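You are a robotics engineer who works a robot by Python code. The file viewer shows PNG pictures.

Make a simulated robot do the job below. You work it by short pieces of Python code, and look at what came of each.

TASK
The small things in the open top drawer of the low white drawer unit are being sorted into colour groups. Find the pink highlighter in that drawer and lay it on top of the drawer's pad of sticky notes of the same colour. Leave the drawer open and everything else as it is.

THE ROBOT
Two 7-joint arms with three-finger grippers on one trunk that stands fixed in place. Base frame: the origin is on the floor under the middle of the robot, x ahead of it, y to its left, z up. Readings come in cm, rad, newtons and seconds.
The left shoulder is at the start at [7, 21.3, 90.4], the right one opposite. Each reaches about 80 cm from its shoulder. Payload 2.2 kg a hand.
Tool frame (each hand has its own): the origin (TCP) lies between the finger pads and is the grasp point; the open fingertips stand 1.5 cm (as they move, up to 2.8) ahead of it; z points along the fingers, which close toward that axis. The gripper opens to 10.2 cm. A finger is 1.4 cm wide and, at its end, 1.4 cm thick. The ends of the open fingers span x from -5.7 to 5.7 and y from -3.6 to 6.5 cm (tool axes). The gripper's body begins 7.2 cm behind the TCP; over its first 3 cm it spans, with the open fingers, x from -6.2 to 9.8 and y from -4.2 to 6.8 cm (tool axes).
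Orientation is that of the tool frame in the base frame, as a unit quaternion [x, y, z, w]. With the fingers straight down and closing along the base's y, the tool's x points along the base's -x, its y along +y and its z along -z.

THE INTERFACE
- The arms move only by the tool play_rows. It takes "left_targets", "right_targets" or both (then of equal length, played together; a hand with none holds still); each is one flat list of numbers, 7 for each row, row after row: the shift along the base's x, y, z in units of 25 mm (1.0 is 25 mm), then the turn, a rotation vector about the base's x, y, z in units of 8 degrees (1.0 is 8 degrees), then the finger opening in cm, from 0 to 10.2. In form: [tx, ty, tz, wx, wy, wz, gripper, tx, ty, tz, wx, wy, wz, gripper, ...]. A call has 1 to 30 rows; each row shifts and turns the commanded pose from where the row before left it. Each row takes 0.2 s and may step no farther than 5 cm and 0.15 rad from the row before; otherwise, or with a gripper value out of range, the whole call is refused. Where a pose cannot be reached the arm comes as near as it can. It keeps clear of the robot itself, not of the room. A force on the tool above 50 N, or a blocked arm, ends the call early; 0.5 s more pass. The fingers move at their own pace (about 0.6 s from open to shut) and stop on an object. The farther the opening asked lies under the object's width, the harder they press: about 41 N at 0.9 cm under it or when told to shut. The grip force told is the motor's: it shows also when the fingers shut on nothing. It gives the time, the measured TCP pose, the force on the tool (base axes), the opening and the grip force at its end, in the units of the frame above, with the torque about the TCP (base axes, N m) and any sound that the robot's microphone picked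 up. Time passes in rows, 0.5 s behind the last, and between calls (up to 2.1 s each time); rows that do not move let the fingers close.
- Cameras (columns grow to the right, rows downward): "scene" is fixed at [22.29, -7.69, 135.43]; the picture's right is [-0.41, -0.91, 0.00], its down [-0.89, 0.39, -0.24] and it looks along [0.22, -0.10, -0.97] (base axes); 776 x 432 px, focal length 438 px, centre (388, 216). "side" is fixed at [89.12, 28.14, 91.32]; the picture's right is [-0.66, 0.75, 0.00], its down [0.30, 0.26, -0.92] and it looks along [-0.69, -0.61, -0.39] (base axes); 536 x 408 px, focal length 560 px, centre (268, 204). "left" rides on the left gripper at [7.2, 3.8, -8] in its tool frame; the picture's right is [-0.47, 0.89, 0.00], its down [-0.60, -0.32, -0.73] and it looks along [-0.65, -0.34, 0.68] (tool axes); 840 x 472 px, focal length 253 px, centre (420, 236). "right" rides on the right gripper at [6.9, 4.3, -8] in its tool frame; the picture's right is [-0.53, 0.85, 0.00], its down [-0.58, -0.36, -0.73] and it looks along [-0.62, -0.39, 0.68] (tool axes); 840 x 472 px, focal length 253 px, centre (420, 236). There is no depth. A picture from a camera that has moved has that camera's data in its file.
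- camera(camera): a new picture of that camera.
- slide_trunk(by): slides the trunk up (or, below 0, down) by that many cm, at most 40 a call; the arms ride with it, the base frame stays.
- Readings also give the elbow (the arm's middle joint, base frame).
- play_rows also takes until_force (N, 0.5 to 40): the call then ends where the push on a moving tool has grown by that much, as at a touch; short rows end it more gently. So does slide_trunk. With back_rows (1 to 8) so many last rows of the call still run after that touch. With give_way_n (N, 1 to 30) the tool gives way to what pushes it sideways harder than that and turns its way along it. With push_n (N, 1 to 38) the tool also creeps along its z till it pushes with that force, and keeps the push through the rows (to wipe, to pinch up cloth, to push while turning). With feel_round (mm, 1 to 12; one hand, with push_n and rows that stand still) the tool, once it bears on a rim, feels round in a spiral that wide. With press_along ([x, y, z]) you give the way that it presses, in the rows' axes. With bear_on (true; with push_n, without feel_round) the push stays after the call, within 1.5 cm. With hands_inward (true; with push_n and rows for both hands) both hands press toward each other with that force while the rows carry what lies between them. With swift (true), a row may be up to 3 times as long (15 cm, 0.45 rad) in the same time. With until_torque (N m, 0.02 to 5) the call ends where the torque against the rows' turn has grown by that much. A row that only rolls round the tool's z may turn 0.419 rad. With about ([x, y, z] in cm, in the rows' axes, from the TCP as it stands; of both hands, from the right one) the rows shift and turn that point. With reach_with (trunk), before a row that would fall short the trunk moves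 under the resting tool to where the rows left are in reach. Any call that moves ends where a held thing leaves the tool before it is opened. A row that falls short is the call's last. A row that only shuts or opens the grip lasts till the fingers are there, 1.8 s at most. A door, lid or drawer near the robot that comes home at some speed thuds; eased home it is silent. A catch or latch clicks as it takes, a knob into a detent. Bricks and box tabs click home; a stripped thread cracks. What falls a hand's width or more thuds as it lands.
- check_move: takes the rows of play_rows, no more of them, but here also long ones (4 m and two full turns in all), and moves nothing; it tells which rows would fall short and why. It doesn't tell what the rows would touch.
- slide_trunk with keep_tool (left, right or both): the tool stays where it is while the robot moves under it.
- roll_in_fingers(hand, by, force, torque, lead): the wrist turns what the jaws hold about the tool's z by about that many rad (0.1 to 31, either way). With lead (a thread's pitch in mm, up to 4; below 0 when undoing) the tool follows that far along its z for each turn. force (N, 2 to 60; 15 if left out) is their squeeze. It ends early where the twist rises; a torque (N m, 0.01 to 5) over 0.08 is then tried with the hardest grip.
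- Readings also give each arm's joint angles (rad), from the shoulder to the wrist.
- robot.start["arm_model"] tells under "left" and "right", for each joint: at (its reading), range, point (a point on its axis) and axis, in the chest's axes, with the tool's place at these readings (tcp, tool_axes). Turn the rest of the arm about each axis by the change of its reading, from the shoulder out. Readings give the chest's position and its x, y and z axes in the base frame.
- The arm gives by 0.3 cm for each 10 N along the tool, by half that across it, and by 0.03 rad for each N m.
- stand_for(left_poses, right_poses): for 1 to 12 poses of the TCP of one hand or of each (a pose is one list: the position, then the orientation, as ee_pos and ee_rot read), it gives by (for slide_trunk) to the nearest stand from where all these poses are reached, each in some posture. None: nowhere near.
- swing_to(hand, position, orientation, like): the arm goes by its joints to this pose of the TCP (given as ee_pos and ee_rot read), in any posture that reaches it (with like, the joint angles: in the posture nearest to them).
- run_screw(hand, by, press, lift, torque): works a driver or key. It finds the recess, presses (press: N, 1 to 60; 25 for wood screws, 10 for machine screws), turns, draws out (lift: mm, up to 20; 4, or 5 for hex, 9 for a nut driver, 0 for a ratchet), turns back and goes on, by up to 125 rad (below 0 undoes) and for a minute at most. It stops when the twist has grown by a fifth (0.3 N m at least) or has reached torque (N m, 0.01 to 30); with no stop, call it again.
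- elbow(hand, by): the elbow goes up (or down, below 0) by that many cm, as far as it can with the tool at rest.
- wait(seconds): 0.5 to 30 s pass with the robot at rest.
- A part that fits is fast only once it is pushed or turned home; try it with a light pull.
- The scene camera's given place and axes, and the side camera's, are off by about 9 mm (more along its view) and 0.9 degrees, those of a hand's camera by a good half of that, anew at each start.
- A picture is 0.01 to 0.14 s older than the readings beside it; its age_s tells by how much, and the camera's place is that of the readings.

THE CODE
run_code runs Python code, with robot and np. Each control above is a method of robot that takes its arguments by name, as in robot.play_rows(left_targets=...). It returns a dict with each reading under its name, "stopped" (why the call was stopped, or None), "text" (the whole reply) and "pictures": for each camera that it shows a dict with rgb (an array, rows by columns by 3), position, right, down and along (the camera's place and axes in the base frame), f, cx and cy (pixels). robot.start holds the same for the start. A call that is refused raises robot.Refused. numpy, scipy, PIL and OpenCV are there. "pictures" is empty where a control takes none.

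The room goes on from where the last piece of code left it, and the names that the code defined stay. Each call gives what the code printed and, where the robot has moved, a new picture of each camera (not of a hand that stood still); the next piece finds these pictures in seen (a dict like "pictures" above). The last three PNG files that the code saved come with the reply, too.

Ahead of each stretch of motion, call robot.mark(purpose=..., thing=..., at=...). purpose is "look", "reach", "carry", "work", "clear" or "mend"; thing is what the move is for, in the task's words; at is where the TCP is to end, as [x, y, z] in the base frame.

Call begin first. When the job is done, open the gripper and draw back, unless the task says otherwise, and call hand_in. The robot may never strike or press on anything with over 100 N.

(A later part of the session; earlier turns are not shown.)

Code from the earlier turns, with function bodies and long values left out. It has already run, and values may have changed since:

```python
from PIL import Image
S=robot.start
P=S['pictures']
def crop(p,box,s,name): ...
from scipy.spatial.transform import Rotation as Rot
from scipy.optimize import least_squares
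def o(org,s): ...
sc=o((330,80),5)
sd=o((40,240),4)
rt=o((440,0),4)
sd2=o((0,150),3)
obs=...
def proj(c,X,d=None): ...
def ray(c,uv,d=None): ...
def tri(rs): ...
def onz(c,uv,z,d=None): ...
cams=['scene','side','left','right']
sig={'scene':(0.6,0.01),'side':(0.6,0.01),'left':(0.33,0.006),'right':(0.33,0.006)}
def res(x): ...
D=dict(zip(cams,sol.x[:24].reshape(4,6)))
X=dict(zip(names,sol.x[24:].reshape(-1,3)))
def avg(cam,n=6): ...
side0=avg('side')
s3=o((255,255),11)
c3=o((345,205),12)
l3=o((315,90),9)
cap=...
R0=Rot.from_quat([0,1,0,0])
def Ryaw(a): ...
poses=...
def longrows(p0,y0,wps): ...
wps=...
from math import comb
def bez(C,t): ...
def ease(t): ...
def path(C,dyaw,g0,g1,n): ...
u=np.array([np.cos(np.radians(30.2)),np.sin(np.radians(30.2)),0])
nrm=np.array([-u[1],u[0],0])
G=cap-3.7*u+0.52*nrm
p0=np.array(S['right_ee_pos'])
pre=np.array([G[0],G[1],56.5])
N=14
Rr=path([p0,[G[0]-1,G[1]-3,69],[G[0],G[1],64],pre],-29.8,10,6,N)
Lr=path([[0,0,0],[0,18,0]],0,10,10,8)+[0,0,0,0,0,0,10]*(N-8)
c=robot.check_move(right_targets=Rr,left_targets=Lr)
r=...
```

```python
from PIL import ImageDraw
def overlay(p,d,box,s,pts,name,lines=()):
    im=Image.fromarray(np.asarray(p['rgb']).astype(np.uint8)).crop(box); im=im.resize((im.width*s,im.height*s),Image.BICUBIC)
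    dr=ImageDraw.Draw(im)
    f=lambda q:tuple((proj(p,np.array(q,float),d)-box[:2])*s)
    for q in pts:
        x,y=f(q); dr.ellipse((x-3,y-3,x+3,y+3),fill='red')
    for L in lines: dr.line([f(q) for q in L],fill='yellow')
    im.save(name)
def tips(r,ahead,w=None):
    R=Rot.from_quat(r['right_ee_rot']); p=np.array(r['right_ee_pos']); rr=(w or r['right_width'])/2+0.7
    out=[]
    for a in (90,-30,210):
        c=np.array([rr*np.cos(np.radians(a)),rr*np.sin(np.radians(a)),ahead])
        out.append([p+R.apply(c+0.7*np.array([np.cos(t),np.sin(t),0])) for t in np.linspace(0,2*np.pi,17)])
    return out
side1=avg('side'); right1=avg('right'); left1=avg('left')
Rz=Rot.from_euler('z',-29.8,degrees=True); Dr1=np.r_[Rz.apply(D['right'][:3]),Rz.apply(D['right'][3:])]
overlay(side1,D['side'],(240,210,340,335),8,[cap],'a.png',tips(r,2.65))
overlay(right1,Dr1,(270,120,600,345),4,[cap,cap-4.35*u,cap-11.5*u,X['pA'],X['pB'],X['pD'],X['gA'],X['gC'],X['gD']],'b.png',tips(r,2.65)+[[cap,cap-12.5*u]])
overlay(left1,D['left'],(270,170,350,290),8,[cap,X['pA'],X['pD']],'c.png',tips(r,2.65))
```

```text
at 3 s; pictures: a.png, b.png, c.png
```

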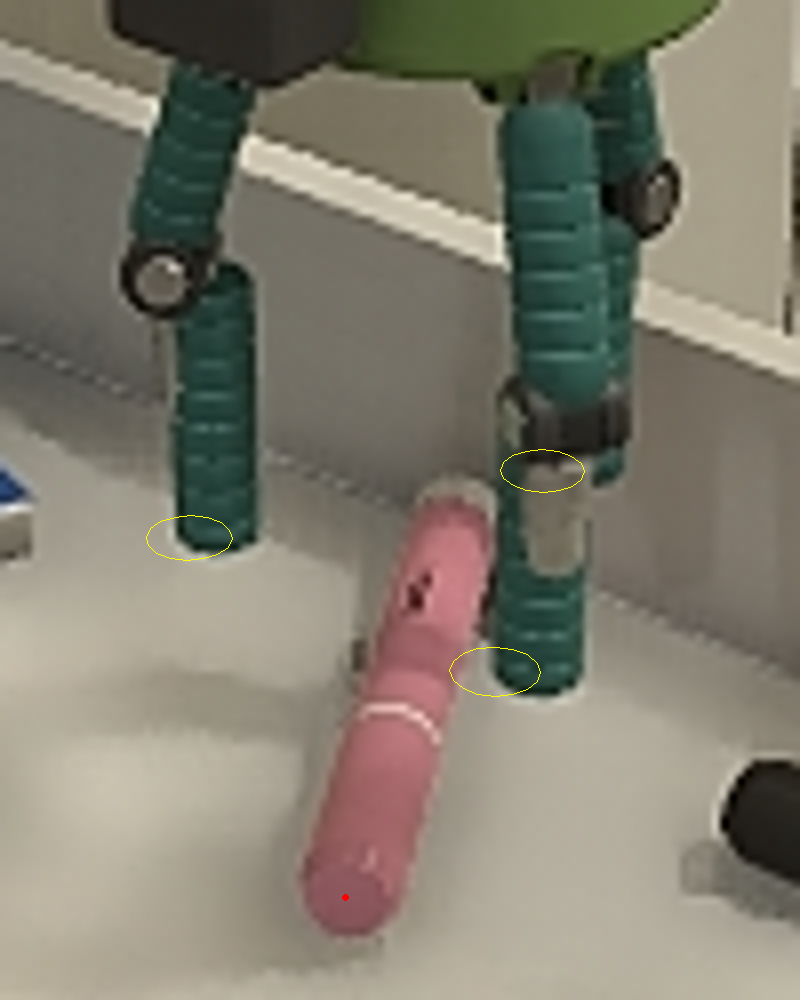

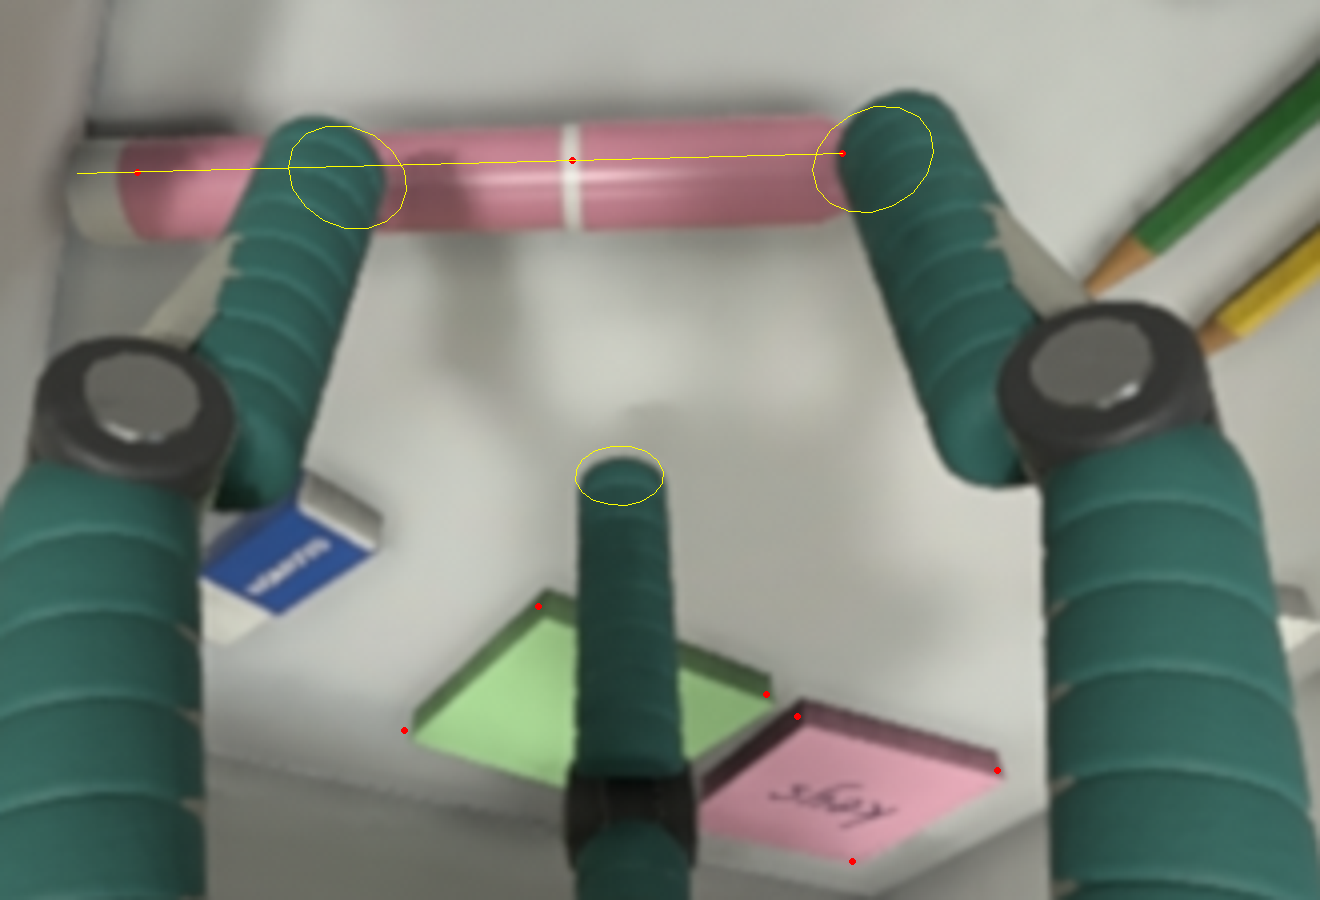

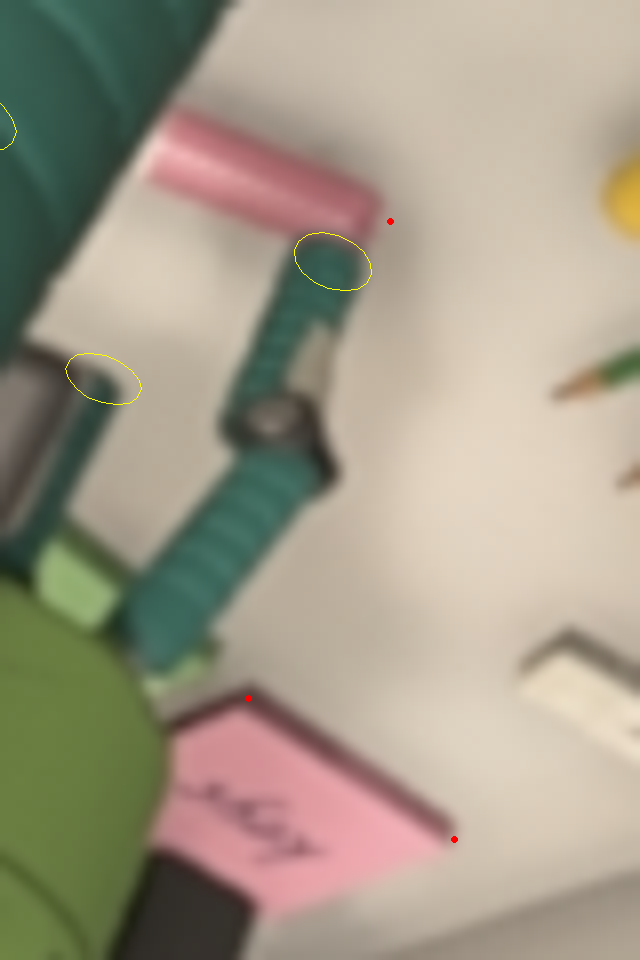

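```python
s4=o((240,210),8); r4=o((270,120),4); l4=o((270,170),8); s5=o((170,0),4)
views={'scene':(P['scene'],'scene',None),'side':(P['side'],'side',None),'left':(P['left'],'left',None),'right':(P['right'],'right',None),
 'right1':(right1,'right',Rz),'left1':(left1,'left',None)}
obs2={k:dict(v) for k,v in obs.items()}
obs2['pA'].update(right1=r4(1003,775),left1=l4(453,841)); obs2['pD'].update(right1=r4(806,721),left1=l4(246,706)); obs2['pB'].update(right1=r4(857,864),left1=l4(270,921))
obs2['gD'].update(right1=r4(546,616)); obs2['gC'].update(right1=r4(411,737)); obs2['gA'].update(right1=r4(773,699))
obs2['gtip'].update(left1=l4(550,399))
obs2['cap']=dict(side=s3(314,742),scene=c3(168,182),left=l3(868,553),left1=l4(375,226))
obs2['band']=dict(scene=c3(378,335),left=l3(620,408),right1=r4(572,178),right=rt(738,268))
obs2['pend']=dict(scene=c3(735,580),left=l3(160,145),right1=r4(135,190))
fing=[ # view, pos, rot, width, state, angle, uv
 *[('side',r['right_ee_pos'],r['right_ee_rot'],r['right_width'],1,a,uv) for a,uv in ((210,s4(217,535)),(90,s4(539,674)),(-30,s4(583,468)))],
 *[('right1',r['right_ee_pos'],r['right_ee_rot'],r['right_width'],1,a,uv) for a,uv in ((210,r4(622,485)),(90,r4(898,141)),(-30,r4(327,165)))],
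 *[('side',S['right_ee_pos'],S['right_ee_rot'],S['right_width'],0,a,uv) for a,uv in ((210,s5(135,494)),(90,s5(406,510)),(-30,s5(322,444)))],
 *[('side',S['left_ee_pos'],S['left_ee_rot'],S['left_width'],0,a,uv) for a,uv in ((210,s5(638,530)),(90,s5(1021,549)),(-30,s5(832,459)))]]
def fit(views,obs2,fing,ns=2):
    names=list(obs2); vn=list(views)
    X0=np.array([tri([ray(views[c][0],uv) for c,uv in obs2[n].items()]) for n in names])
    k0=24+2*ns; k1=k0+6*len(vn)
    def dv(x,v):
        p,c,Rv=views[v]; d=x[:24].reshape(4,6)[cams.index(c)]
        if Rv is not None: d=np.r_[Rv.apply(d[:3]),Rv.apply(d[3:])]
        return d+x[k0:k1].reshape(-1,6)[vn.index(v)]
    def res(x):
        Dd=x[:24].reshape(4,6); F=x[24:k0].reshape(ns,2); E=x[k0:k1].reshape(-1,6); Xx=x[k1:].reshape(-1,3); rr=[]
        dd={v:dv(x,v) for v in vn}
        for i,c in enumerate(cams): rr+=list(Dd[i,:3]/sig[c][0])+list(Dd[i,3:]/sig[c][1])
        rr+=list((E[:,:3]/0.05).ravel())+list((E[:,3:]/0.002).ravel())
        rr+=list((Xx[:4,2]-Xx[:4,2].mean())/0.03)+list((Xx[4:8,2]-Xx[4:8,2].mean())/0.03)
        for j,n in enumerate(names):
            for c,uv in obs2[n].items(): rr+=list((proj(views[c][0],Xx[j],dd[c])-uv)/(0.5 if j<10 else 1.0))
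        for v,p,q,w,st,a,uv in fing:
            rad=w/2+0.7+F[st,0]; pt=np.array(p)+Rot.from_quat(q).apply([rad*np.cos(np.radians(a)),rad*np.sin(np.radians(a)),F[st,1]])
            rr+=list((proj(views[v][0],pt,dd[v])-uv)/(0.6 if v=='side' else 1.5))
        rr.append((F[0,1]-1.55)/0.1)
        for st in range(1,ns): rr.append((F[st,1]-2.6)/0.15)
        return np.array(rr)
    sol=least_squares(res,np.r_[np.zeros(24),[0,1.5]+[0,2.6]*(ns-1),np.zeros(6*len(vn)),X0.ravel()])
    print('res',np.abs(sol.fun).max(),sol.fun.std(),'F',sol.x[24:k0])
    return {v:dv(sol.x,v) for v in vn},dict(zip(names,sol.x[k1:].reshape(-1,3)))
D2,X2=fit(views,obs2,fing)
for c in D2: print(c,D2[c][:3],np.degrees(D2[c][3:]))
for n in X2: print(n,X2[n])
for n,uv in (('pA',sd(218,427)),('gA',sd(467,300))):
    print('floor',n,tri([ray(P['side'],uv,D2['side']),(X2[n],np.array([0,0,1.]))]))
for n,uv in (('pD',r4(804,698)),('gD',r4(547,589))):
    print('floor',n,tri([ray(right1,uv,D2['right1']),(X2[n],np.array([0,0,1.]))]))
```

```text
res 2.69249480239759 0.5631224725351207 F [0.11 1.46 0.11 2.61]
scene [ 0.41  0.15 -1.12] [ 1.02 -0.09 -0.22]
side [-0.45 -0.35 -0.3 ] [-0.   -0.08 -0.45]
left [ 0.6  -0.59 -0.33] [ 0.08  0.1  -0.48]
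right [ 0.21 -0.44 -0.17] [ 0.08 -0.12  0.05]
right1 [-0.03 -0.47 -0.19] [ 0.05 -0.19 -0.07]
left1 [ 0.59 -0.56 -0.34] [ 0.16  0.09 -0.49]
pA [ 60.97 -23.63  49.83]
pB [ 61.23 -31.15  49.88]
pC [ 53.72 -31.27  49.86]
pD [ 53.53 -23.85  49.83]
gA [ 51.99 -23.27  49.85]
gB [ 51.34 -30.71  49.87]
gC [ 43.8  -29.95  49.86]
gD [ 44.58 -22.5   49.86]
ytip [ 52.1  -10.03  49.25]
gtip [49.11 -9.53 49.3 ]
topNear [ 27.87 -29.56  59.6 ]
topFar [ 69.82 -29.93  59.74]
paperA [ 64.44 -36.75  60.02]
paperD [ 35.05 -34.48  59.94]
frontNear [28.24 14.05 57.35]
cap [43.4  -9.08 49.81]
band [ 39.65 -11.23  49.97]
pend [ 33.51 -14.64  50.11]
floor pA [ 61.01 -23.66  48.98]
floor gA [ 52.   -23.28  48.96]
floor pD [ 53.56 -23.83  49.05]
floor gD [ 44.58 -22.5   49.07]
at 3 s; pictures: none, as the robot has not moved
```

```python
cap=X2['cap']; u=np.array([np.cos(np.radians(29.6)),np.sin(np.radians(29.6)),0]); nrm=np.array([-u[1],u[0],0])
G=cap-3.7*u+0.5*nrm; G[2]=52.1
p=np.array(r['right_ee_pos'])
robot.mark(purpose='reach',thing='pink highlighter',at=[float(v) for v in G])
rows=path([p,[G[0],G[1],54.5],G],-0.6,6,6,6)
r2=robot.play_rows(right_targets=rows,until_force=5); print(r2['text'])
if r2['stopped'] is None:
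    r3=robot.play_rows(right_targets=sum([[0,0,0,0,0,0,g] for g in (4.6,3.4,2.6,1.8)],[])); print(r3['text'])
```

```text
time: 5.9
left_ee_pos: [34.72, 15.17, 75.62]
left_ee_rot: [0.0, 1.0, 0.0, 0.0]
left_ft_force: [0.1, 0.3, -0.7]
left_moment: [-0.02, 0.04, -0.01]
left_width: 9.99
left_grip_force: 0.1
left_joint angles: [1.59, 0.843, -1.325, 2.292, 1.754, -1.758, 1.466]
left_elbow: [29.04, 41.98, 91.35]
right_ee_pos: [39.85, -10.44, 51.93]
right_ee_rot: [0.26, 0.966, -0.001, -0.002]
right_ft_force: [-0.5, 0.7, 0.5]
right_moment: [0.0, -0.03, -0.03]
right_width: 5.81
right_grip_force: 0.0
right_joint angles: [0.939, 0.599, -1.377, 1.892, 1.03, -1.564, 1.77]
right_elbow: [28.74, -35.78, 75.35]
right joints allow a turn about the tool's z of: [1.571, -4.887]
trunk travel left (down, up): [-44.1, 49.9]
chest position: [0.04, -0.1, 90.23]
chest axes: [[1.0, 0.0, 0.0], [0.0, 1.0, 0.0], [0.0, 0.0, 1.0]]
time: 7.4
left_ee_pos: [34.72, 15.17, 75.62]
left_ee_rot: [0.0, 1.0, 0.0, 0.0]
left_ft_force: [-0.1, -0.5, 0.0]
left_mean force: [-0.26, 0.21, -0.21]
left_moment: [0.0, -0.01, -0.02]
left_width: 9.99
left_grip_force: 0.0
left_joint angles: [1.59, 0.843, -1.325, 2.29, 1.754, -1.758, 1.466]
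left_elbow: [29.04, 41.98, 91.35]
right_ee_pos: [39.84, -10.44, 51.9]
right_ee_rot: [0.263, 0.965, -0.001, -0.002]
right_ft_force: [0.4, 0.7, 0.3]
right_mean force: [-0.01, -0.18, 0.0]
right_moment: [-0.02, 0.02, 0.02]
right_width: 2.25
right_grip_force: 34.5
right_joint angles: [0.937, 0.599, -1.375, 1.892, 1.03, -1.566, 1.775]
right_elbow: [28.83, -35.99, 75.38]
right joints allow a turn about the tool's z of: [1.571, -4.887]
trunk travel left (down, up): [-44.1, 49.9]
chest position: [0.04, -0.1, 90.23]
chest axes: [[1.0, 0.0, 0.0], [0.0, 1.0, 0.0], [0.0, 0.0, 1.0]]
at 7 s; pictures: scene, right, side
```

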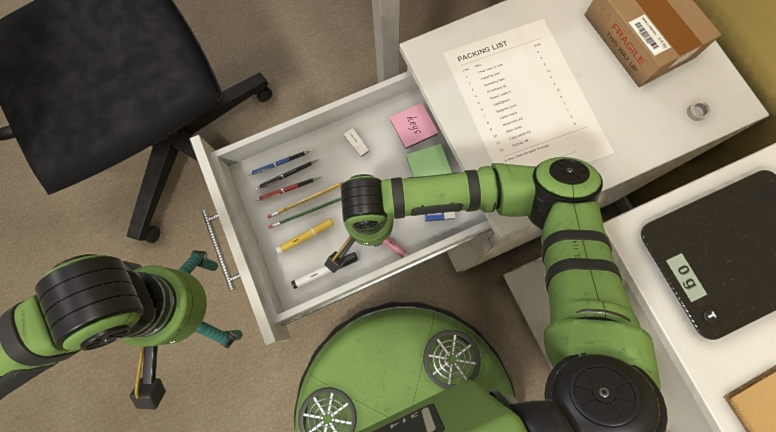

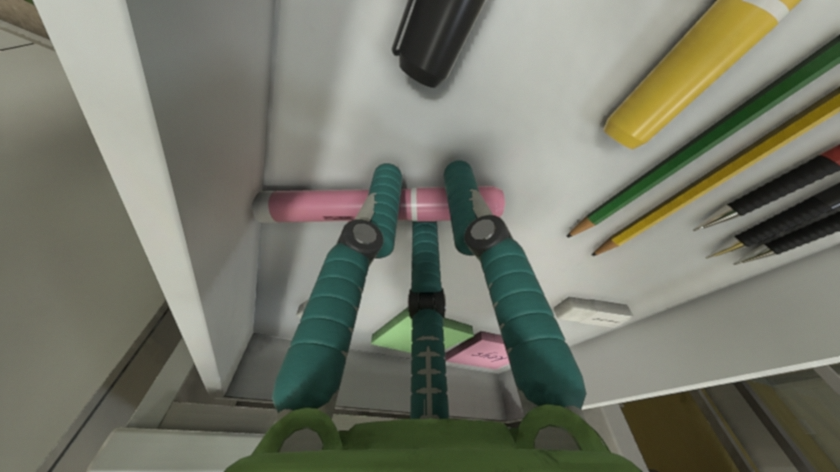

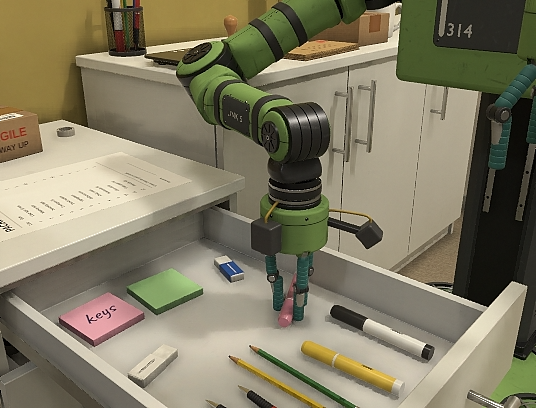

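```python
padc=np.mean([X2[k] for k in ('pA','pB','pC','pD')],0); print(padc)
T=np.array([padc[0]-0.5,padc[1]+2.75,52.75])
p=np.array(r3['right_ee_pos'])
rows=path([p,p+[0.8,0.3,5.5],[T[0]-2,T[1]+4,56.5],[T[0],T[1],54.6]],60,1.8,1.8,16)
c=robot.check_move(right_targets=rows); print(c['text'])
if 'every row' in c['text']:
    robot.mark(purpose='carry',thing='pink highlighter',at=[float(v) for v in T])
    r4=robot.play_rows(right_targets=rows); print(r4['text'])
```

```text
[ 57.36 -27.48  49.85]
every row is in reach
time: 11.1
left_ee_pos: [34.72, 15.16, 75.62]
left_ee_rot: [0.0, 1.0, 0.0, 0.0]
left_ft_force: [-0.3, -0.8, -0.1]
left_moment: [0.0, 0.01, 0.03]
left_width: 9.99
left_grip_force: 0.1
left_joint angles: [1.59, 0.843, -1.325, 2.29, 1.754, -1.758, 1.466]
left_elbow: [29.04, 41.98, 91.35]
right_ee_pos: [56.95, -24.77, 54.7]
right_ee_rot: [-0.254, 0.967, 0.0, 0.001]
right_ft_force: [-0.1, -0.8, -0.3]
right_moment: [0.05, 0.02, -0.01]
right_width: 2.25
right_grip_force: 24.5
right_joint angles: [1.185, 0.6, -1.358, 1.138, 1.285, -1.428, 0.009]
right_elbow: [31.67, -36.11, 80.97]
right joints allow a turn about the tool's z of: [2.967, -2.967]
trunk travel left (down, up): [-44.1, 49.9]
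chest position: [0.04, -0.11, 90.22]
chest axes: [[1.0, 0.0, 0.0], [0.0, 1.0, 0.0001], [0.0, -0.0001, 1.0]]
at 11 s; pictures: scene, right, side
```

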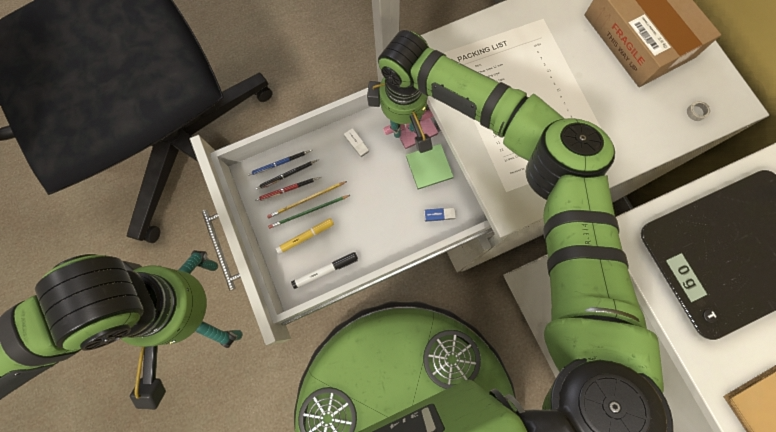

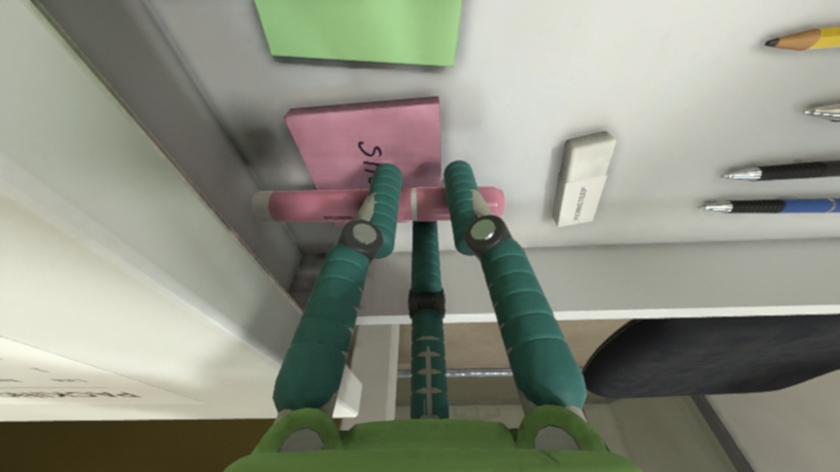

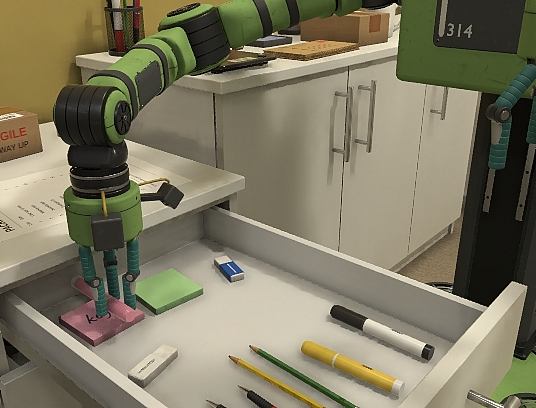

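```python
right2=avg('right'); side2=avg('side')
Rz2=Rot.from_euler('z',29.5,degrees=True); Dr2=np.r_[Rz2.apply(D2['right'][:3]),Rz2.apply(D2['right'][3:])]
print('pad C',onz(right2,(285,117),49.85,Dr2),'pad D',onz(right2,(439,103),49.85,Dr2))
zc=54.7-(51.9-49.95)
a=onz(right2,(257,206),zc,Dr2); b=onz(right2,(502,202),zc,Dr2); print('tail',a,'cap',b,'mid',(a+b)/2)
pc=[X2[k] for k in ('pA','pB','pC','pD','pA')]
overlay(right2,Dr2,(0,0,520,472),2,[a,b],'a.png',[pc,[X2['topFar'],X2['topFar']*0.45+X2['topNear']*0.55]])
tp=np.array(r4['right_ee_pos'])
circ=[tp+[4.2*np.cos(t),4.2*np.sin(t),7.2] for t in np.linspace(0,2*np.pi,33)]
overlay(side2,D2['side'],(40,200,200,360),6,[a,b],'b.png',[pc,circ,[X2['topFar'],X2['topNear']]])
```

```text
pad C [ 54.05 -31.44  49.85] pad D [ 53.75 -23.9   49.85]
tail [ 57.19 -33.21  52.75] cap [ 57.51 -20.89  52.75] mid [ 57.35 -27.05  52.75]
at 11 s; pictures: a.png, b.png
```

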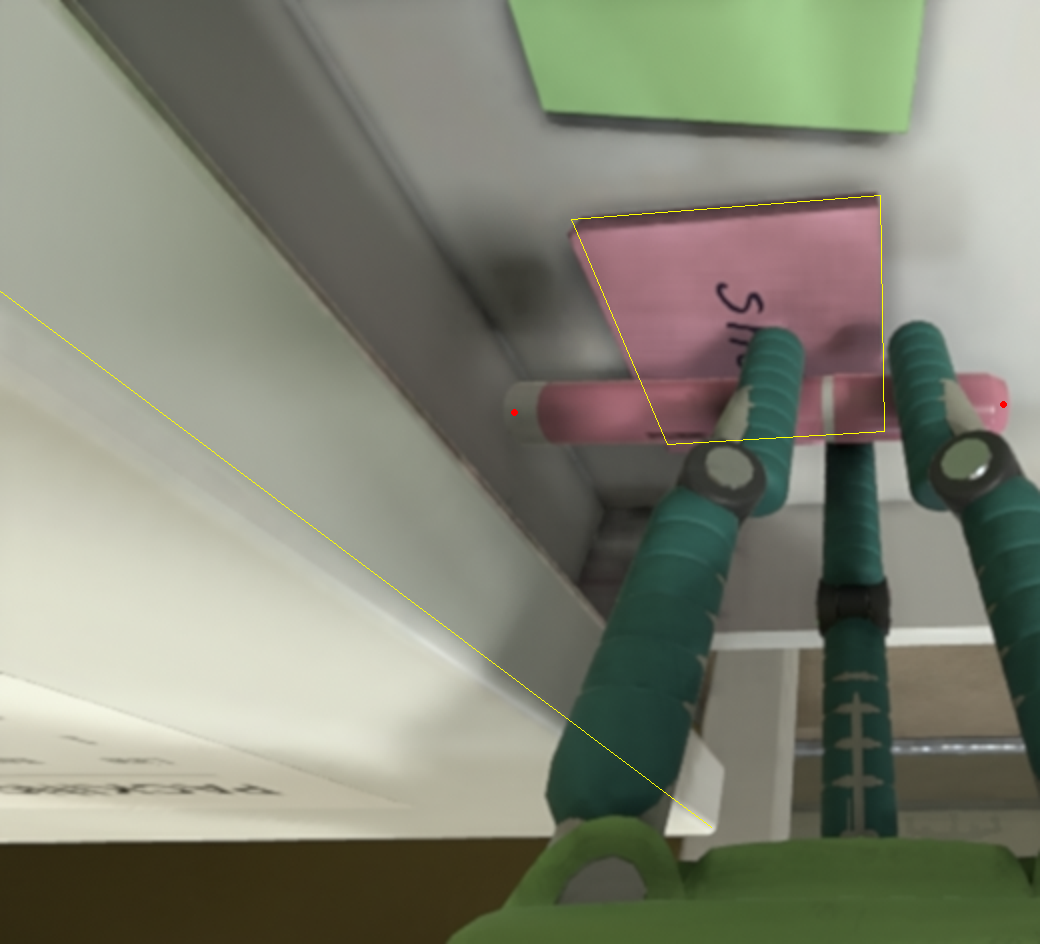

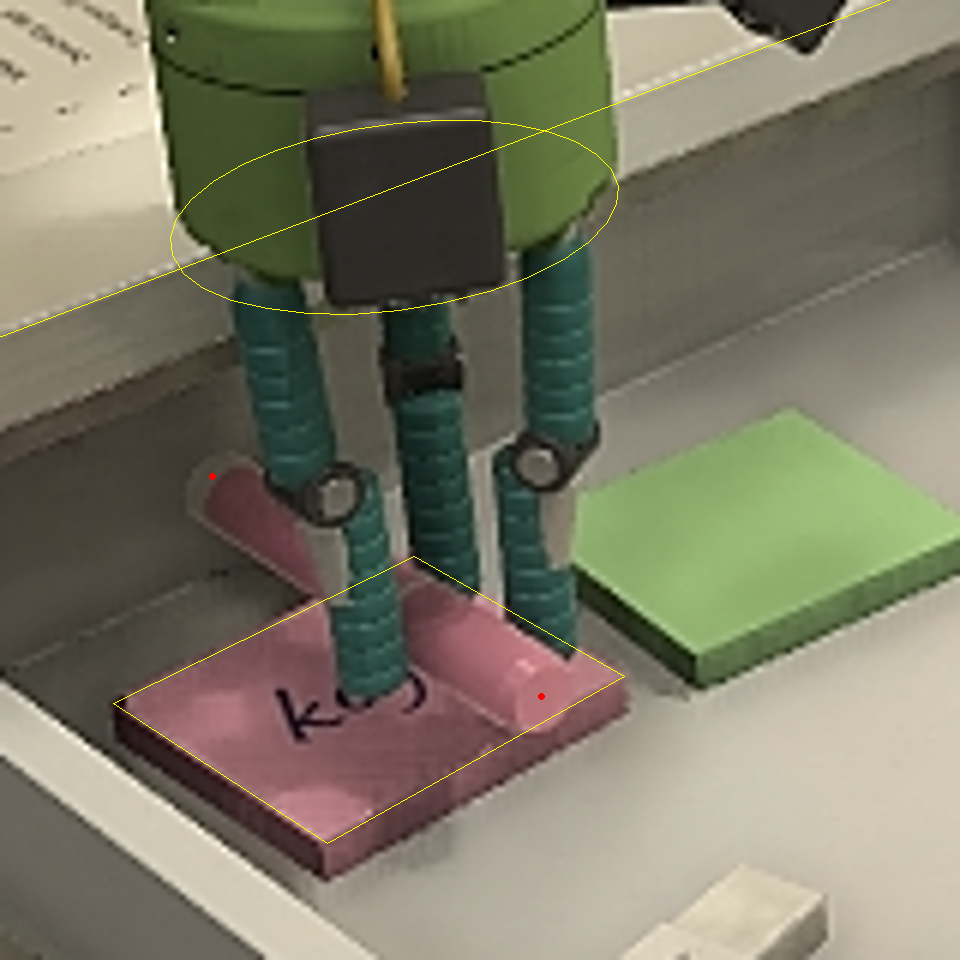

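```python
dz=[0.35,0.5,0.4,0.25,0.15,0.1,0.1,0.08,0.08,0.08,0.08,0.08]
w=[0.25,0.35,0.25,0.15]+[0]*8
rows=sum([[0.2*a/2.5,-0.22*a/2.5,-d/2.5,0,0,0,1.8] for d,a in zip(dz,w)],[])
robot.mark(purpose='carry',thing='pink highlighter',at=[57.1,-25.0,52.75])
r5=robot.play_rows(right_targets=rows,until_force=2.0); print(r5['text'])
right3=avg('right'); side3=avg('side')
crop(side3,(40,240,200,360),6,'a.png'); crop(right3,(220,100,540,300),4,'b.png')
```

```text
time: 13.3
left_ee_pos: [34.72, 15.17, 75.61]
left_ee_rot: [0.0, 1.0, 0.0, 0.0]
left_ft_force: [1.1, -0.1, 0.3]
left_moment: [0.0, 0.02, 0.02]
left_width: 9.99
left_grip_force: 0.0
left_joint angles: [1.59, 0.843, -1.325, 2.29, 1.754, -1.758, 1.466]
left_elbow: [29.04, 41.98, 91.35]
right_ee_pos: [56.94, -24.99, 52.92]
right_ee_rot: [-0.256, 0.967, -0.002, 0.0]
right_ft_force: [-0.3, 0.3, 0.7]
right_moment: [-0.01, 0.01, 0.02]
right_width: 2.25
right_grip_force: 24.5
right_joint angles: [1.157, 0.578, -1.36, 1.087, 1.272, -1.393, -0.017]
right_elbow: [31.74, -35.53, 80.23]
right joints allow a turn about the tool's z of: [3.142, -2.967]
trunk travel left (down, up): [-44.0, 50.0]
chest position: [0.04, -0.1, 90.21]
chest axes: [[1.0, 0.0, 0.0], [0.0, 1.0, 0.0], [0.0, 0.0, 1.0]]
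stopped in row 9 (right hand): the force on the tool changed by as much as was asked; the commanded pose now lies on the row's line, as far along as the tool got
at 13 s; pictures: scene, right, side, a.png, b.png
```

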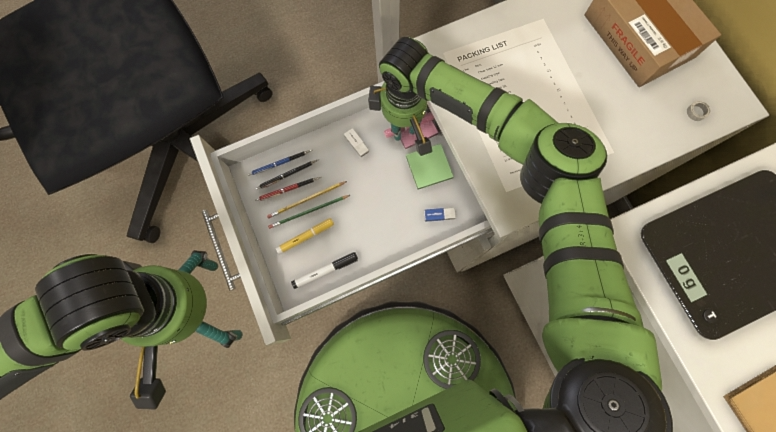

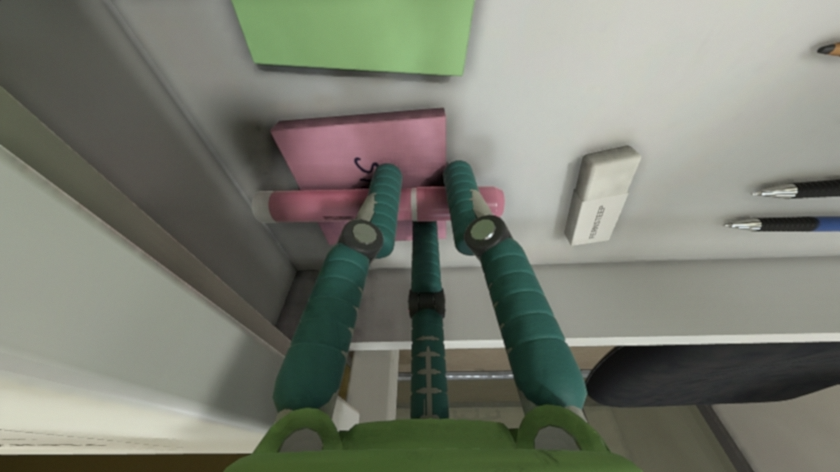

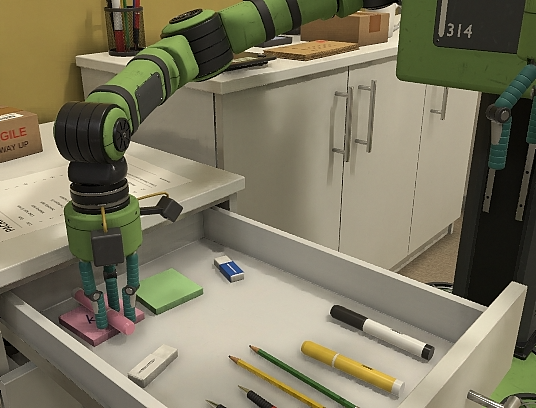

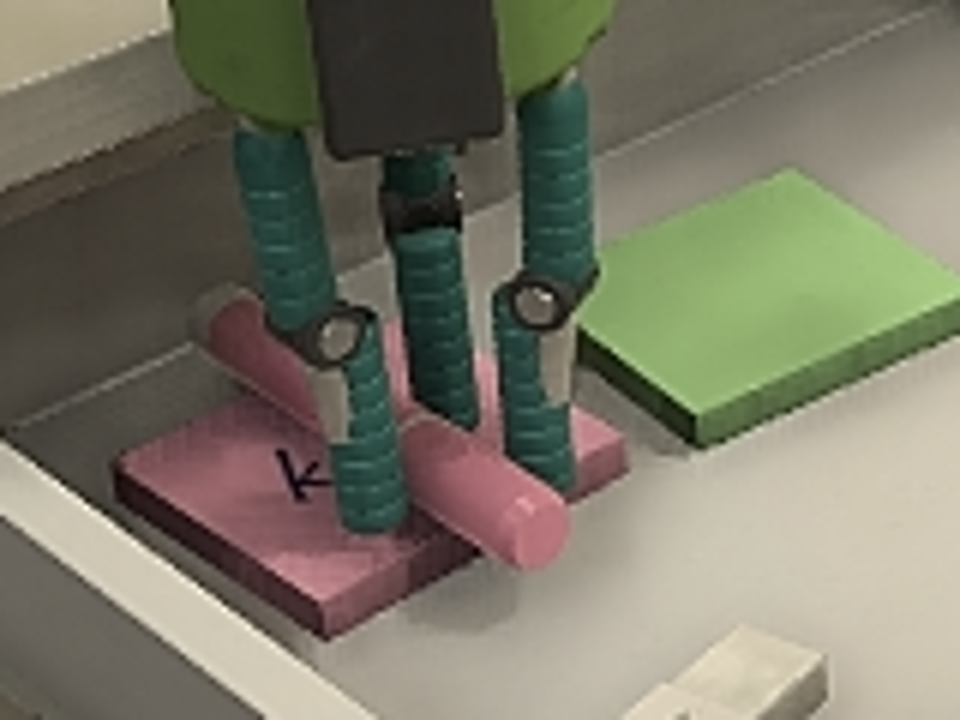

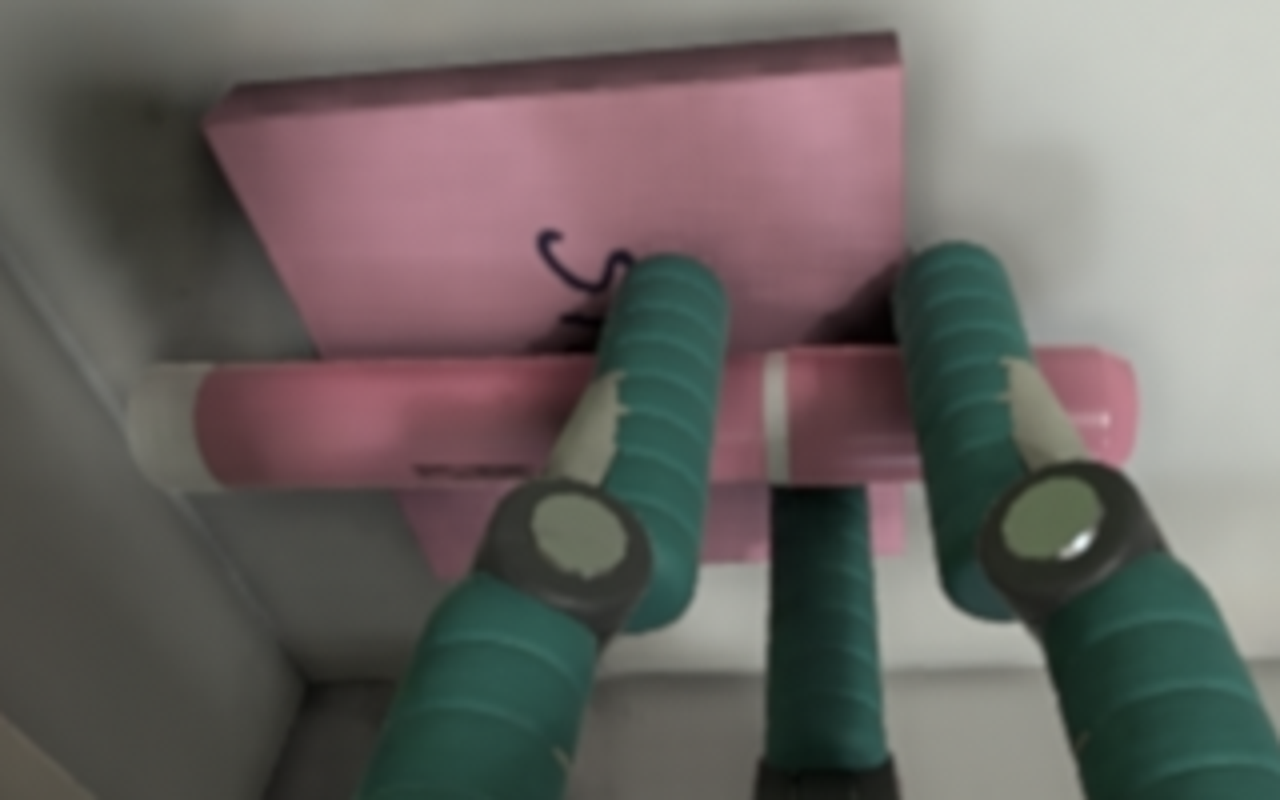

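```python
robot.mark(purpose='clear',thing='pink highlighter',at=[float(v) for v in r5['right_ee_pos']])
r6=robot.play_rows(right_targets=sum([[0,0,0,0,0,0,g] for g in (2.3,2.7,3.1,3.7,4.4)],[])); print(r6['text'])
right4=avg('right'); side4=avg('side')
crop(side4,(40,240,200,360),6,'a.png'); crop(right4,(220,100,540,300),4,'b.png')
```

```text
time: 15.1
left_ee_pos: [34.72, 15.17, 75.62]
left_ee_rot: [0.0, 1.0, 0.0, 0.0]
left_ft_force: [0.4, -0.9, 0.1]
left_mean force: [0.08, -0.01, 0.03]
left_moment: [-0.01, 0.01, 0.02]
left_width: 9.99
left_grip_force: 0.0
left_joint angles: [1.59, 0.843, -1.325, 2.29, 1.754, -1.758, 1.466]
left_elbow: [29.04, 41.98, 91.35]
right_ee_pos: [57.2, -24.91, 53.05]
right_ee_rot: [-0.255, 0.967, -0.001, 0.001]
right_ft_force: [1.0, 0.3, 0.2]
right_mean force: [0.08, 0.06, -0.08]
right_moment: [-0.01, 0.03, -0.01]
right_width: 4.16
right_grip_force: 0.2
right_joint angles: [1.159, 0.572, -1.358, 1.077, 1.272, -1.393, -0.021]
right_elbow: [31.72, -35.53, 80.03]
right joints allow a turn about the tool's z of: [3.142, -2.967]
trunk travel left (down, up): [-44.0, 50.0]
chest position: [0.04, -0.1, 90.22]
chest axes: [[1.0, 0.0, 0.0], [0.0, 1.0, 0.0], [0.0, 0.0, 1.0]]
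at 15 s; pictures: scene, right, side, a.png, b.png
```

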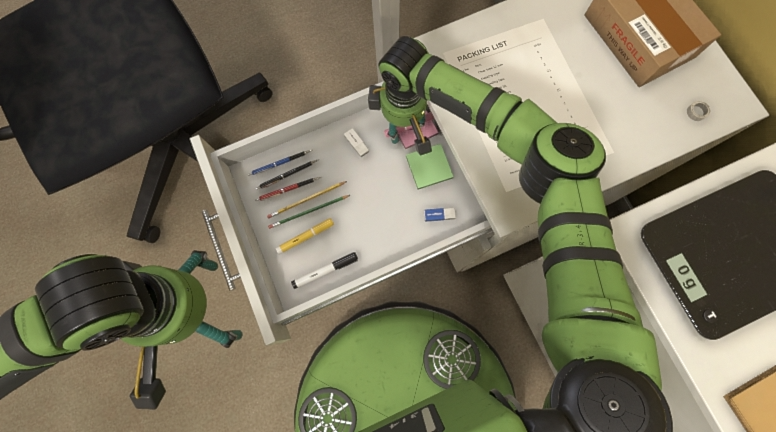

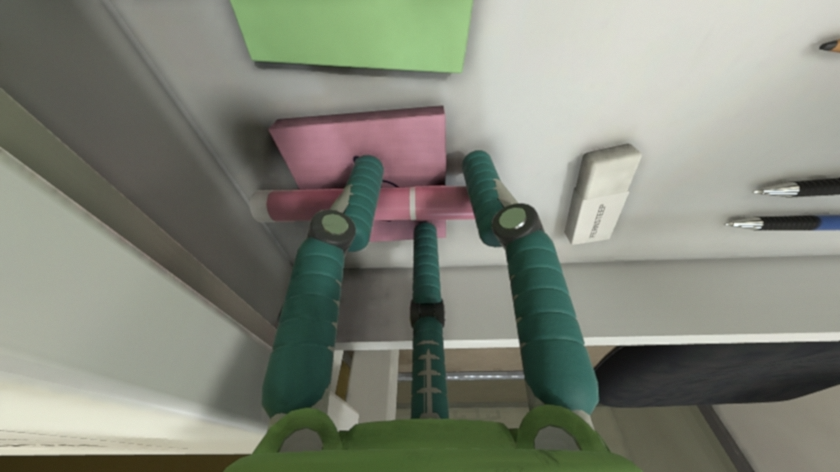

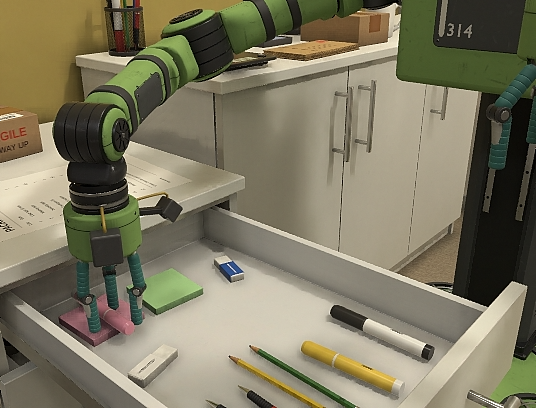

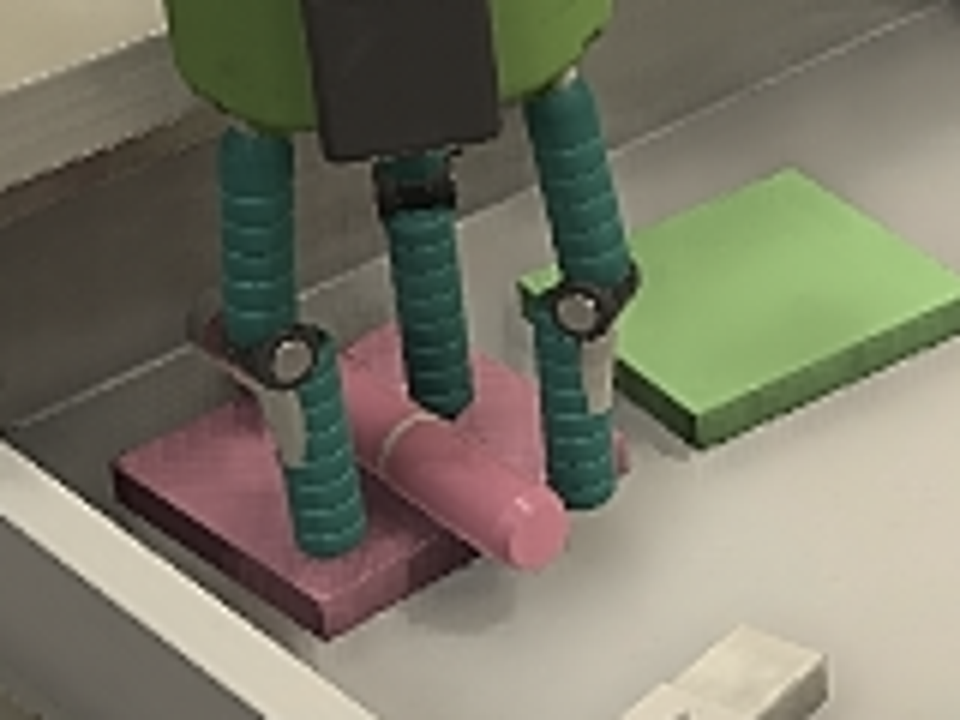

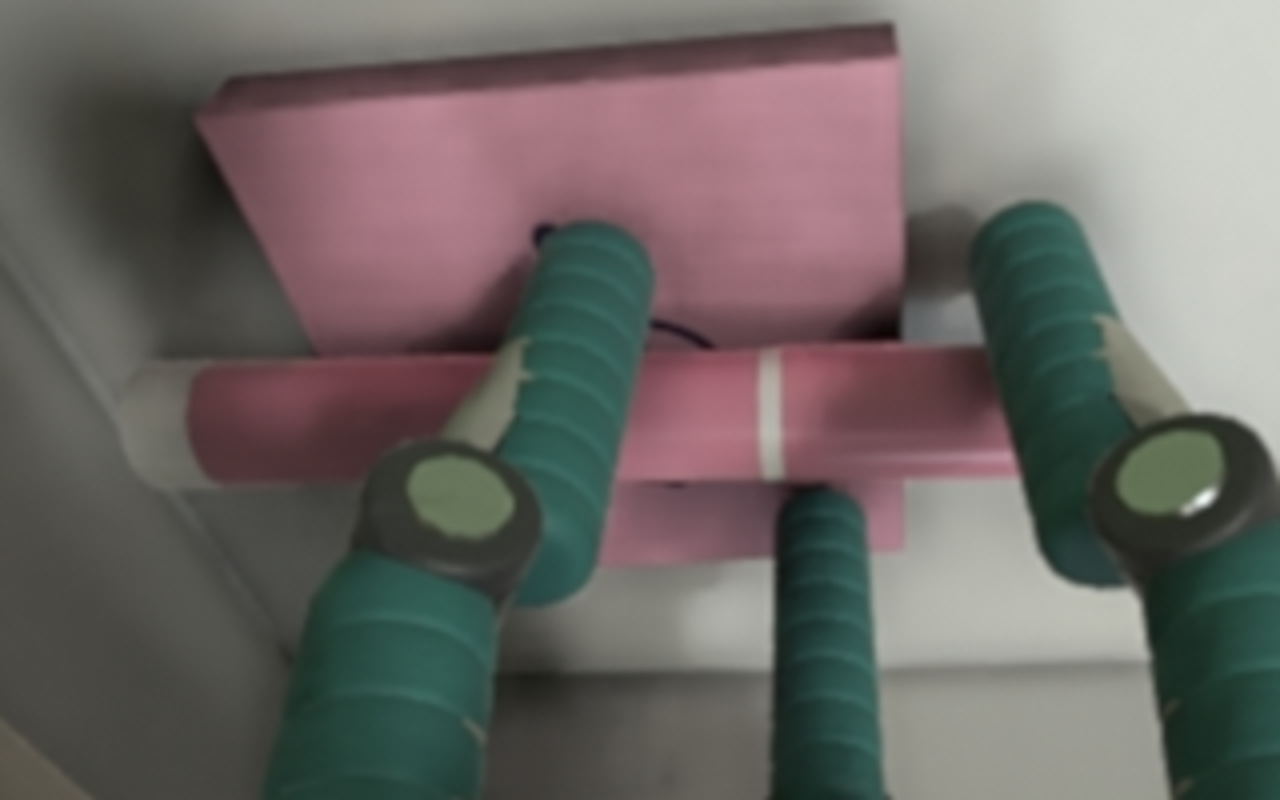

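```python
p=np.array(r6['right_ee_pos']); E=np.array([44,-20,70.])
rows=np.reshape(path([p,p+[0,1.5,8],p+[-2,4,15],E],0,4.4,4.4,12),(-1,7))
rows[:,6]=[4.4]*7+[5.5,7,8.5,10,10]
rows=[float(v) for v in rows.ravel()]
c=robot.check_move(right_targets=rows); print(c['text'])
if 'every row' in c['text']:
    robot.mark(purpose='clear',thing='pink highlighter',at=[float(v) for v in E])
    r7=robot.play_rows(right_targets=rows); print(r7['text'])
    side5=avg('side'); scene5=avg('scene')
    crop(side5,(0,150,536,408),3,'a.png'); crop(scene5,(330,70,490,200),6,'b.png')
    Image.fromarray(np.clip(np.abs(side5['rgb']-side0['rgb'])*3,0,255).astype(np.uint8)).resize((1072,816)).save('c.png')
```

```text
every row is in reach
time: 18.2
left_ee_pos: [34.72, 15.17, 75.62]
left_ee_rot: [0.0, 1.0, 0.0, 0.0]
left_ft_force: [0.0, -0.2, -0.3]
left_moment: [0.01, 0.01, -0.03]
left_width: 9.99
left_grip_force: 0.2
left_joint angles: [1.59, 0.843, -1.325, 2.29, 1.754, -1.758, 1.466]
left_elbow: [29.04, 41.98, 91.35]
right_ee_pos: [44.09, -20.01, 70.12]
right_ee_rot: [-0.255, 0.967, 0.0, 0.002]
right_ft_force: [-0.8, -0.2, 0.4]
right_moment: [0.0, -0.01, -0.01]
right_width: 9.77
right_grip_force: 0.1
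right_joint angles: [1.321, 0.867, -1.22, 1.972, 1.478, -1.775, 0.552]
right_elbow: [28.3, -42.38, 85.83]
right joints allow a turn about the tool's z of: [2.443, -3.491]
trunk travel left (down, up): [-44.0, 50.0]
chest position: [0.04, -0.1, 90.23]
chest axes: [[1.0, 0.0, 0.0], [0.0, 1.0, 0.0], [0.0, 0.0, 1.0]]
at 18 s; pictures: scene, right, side, a.png, b.png, c.png
```

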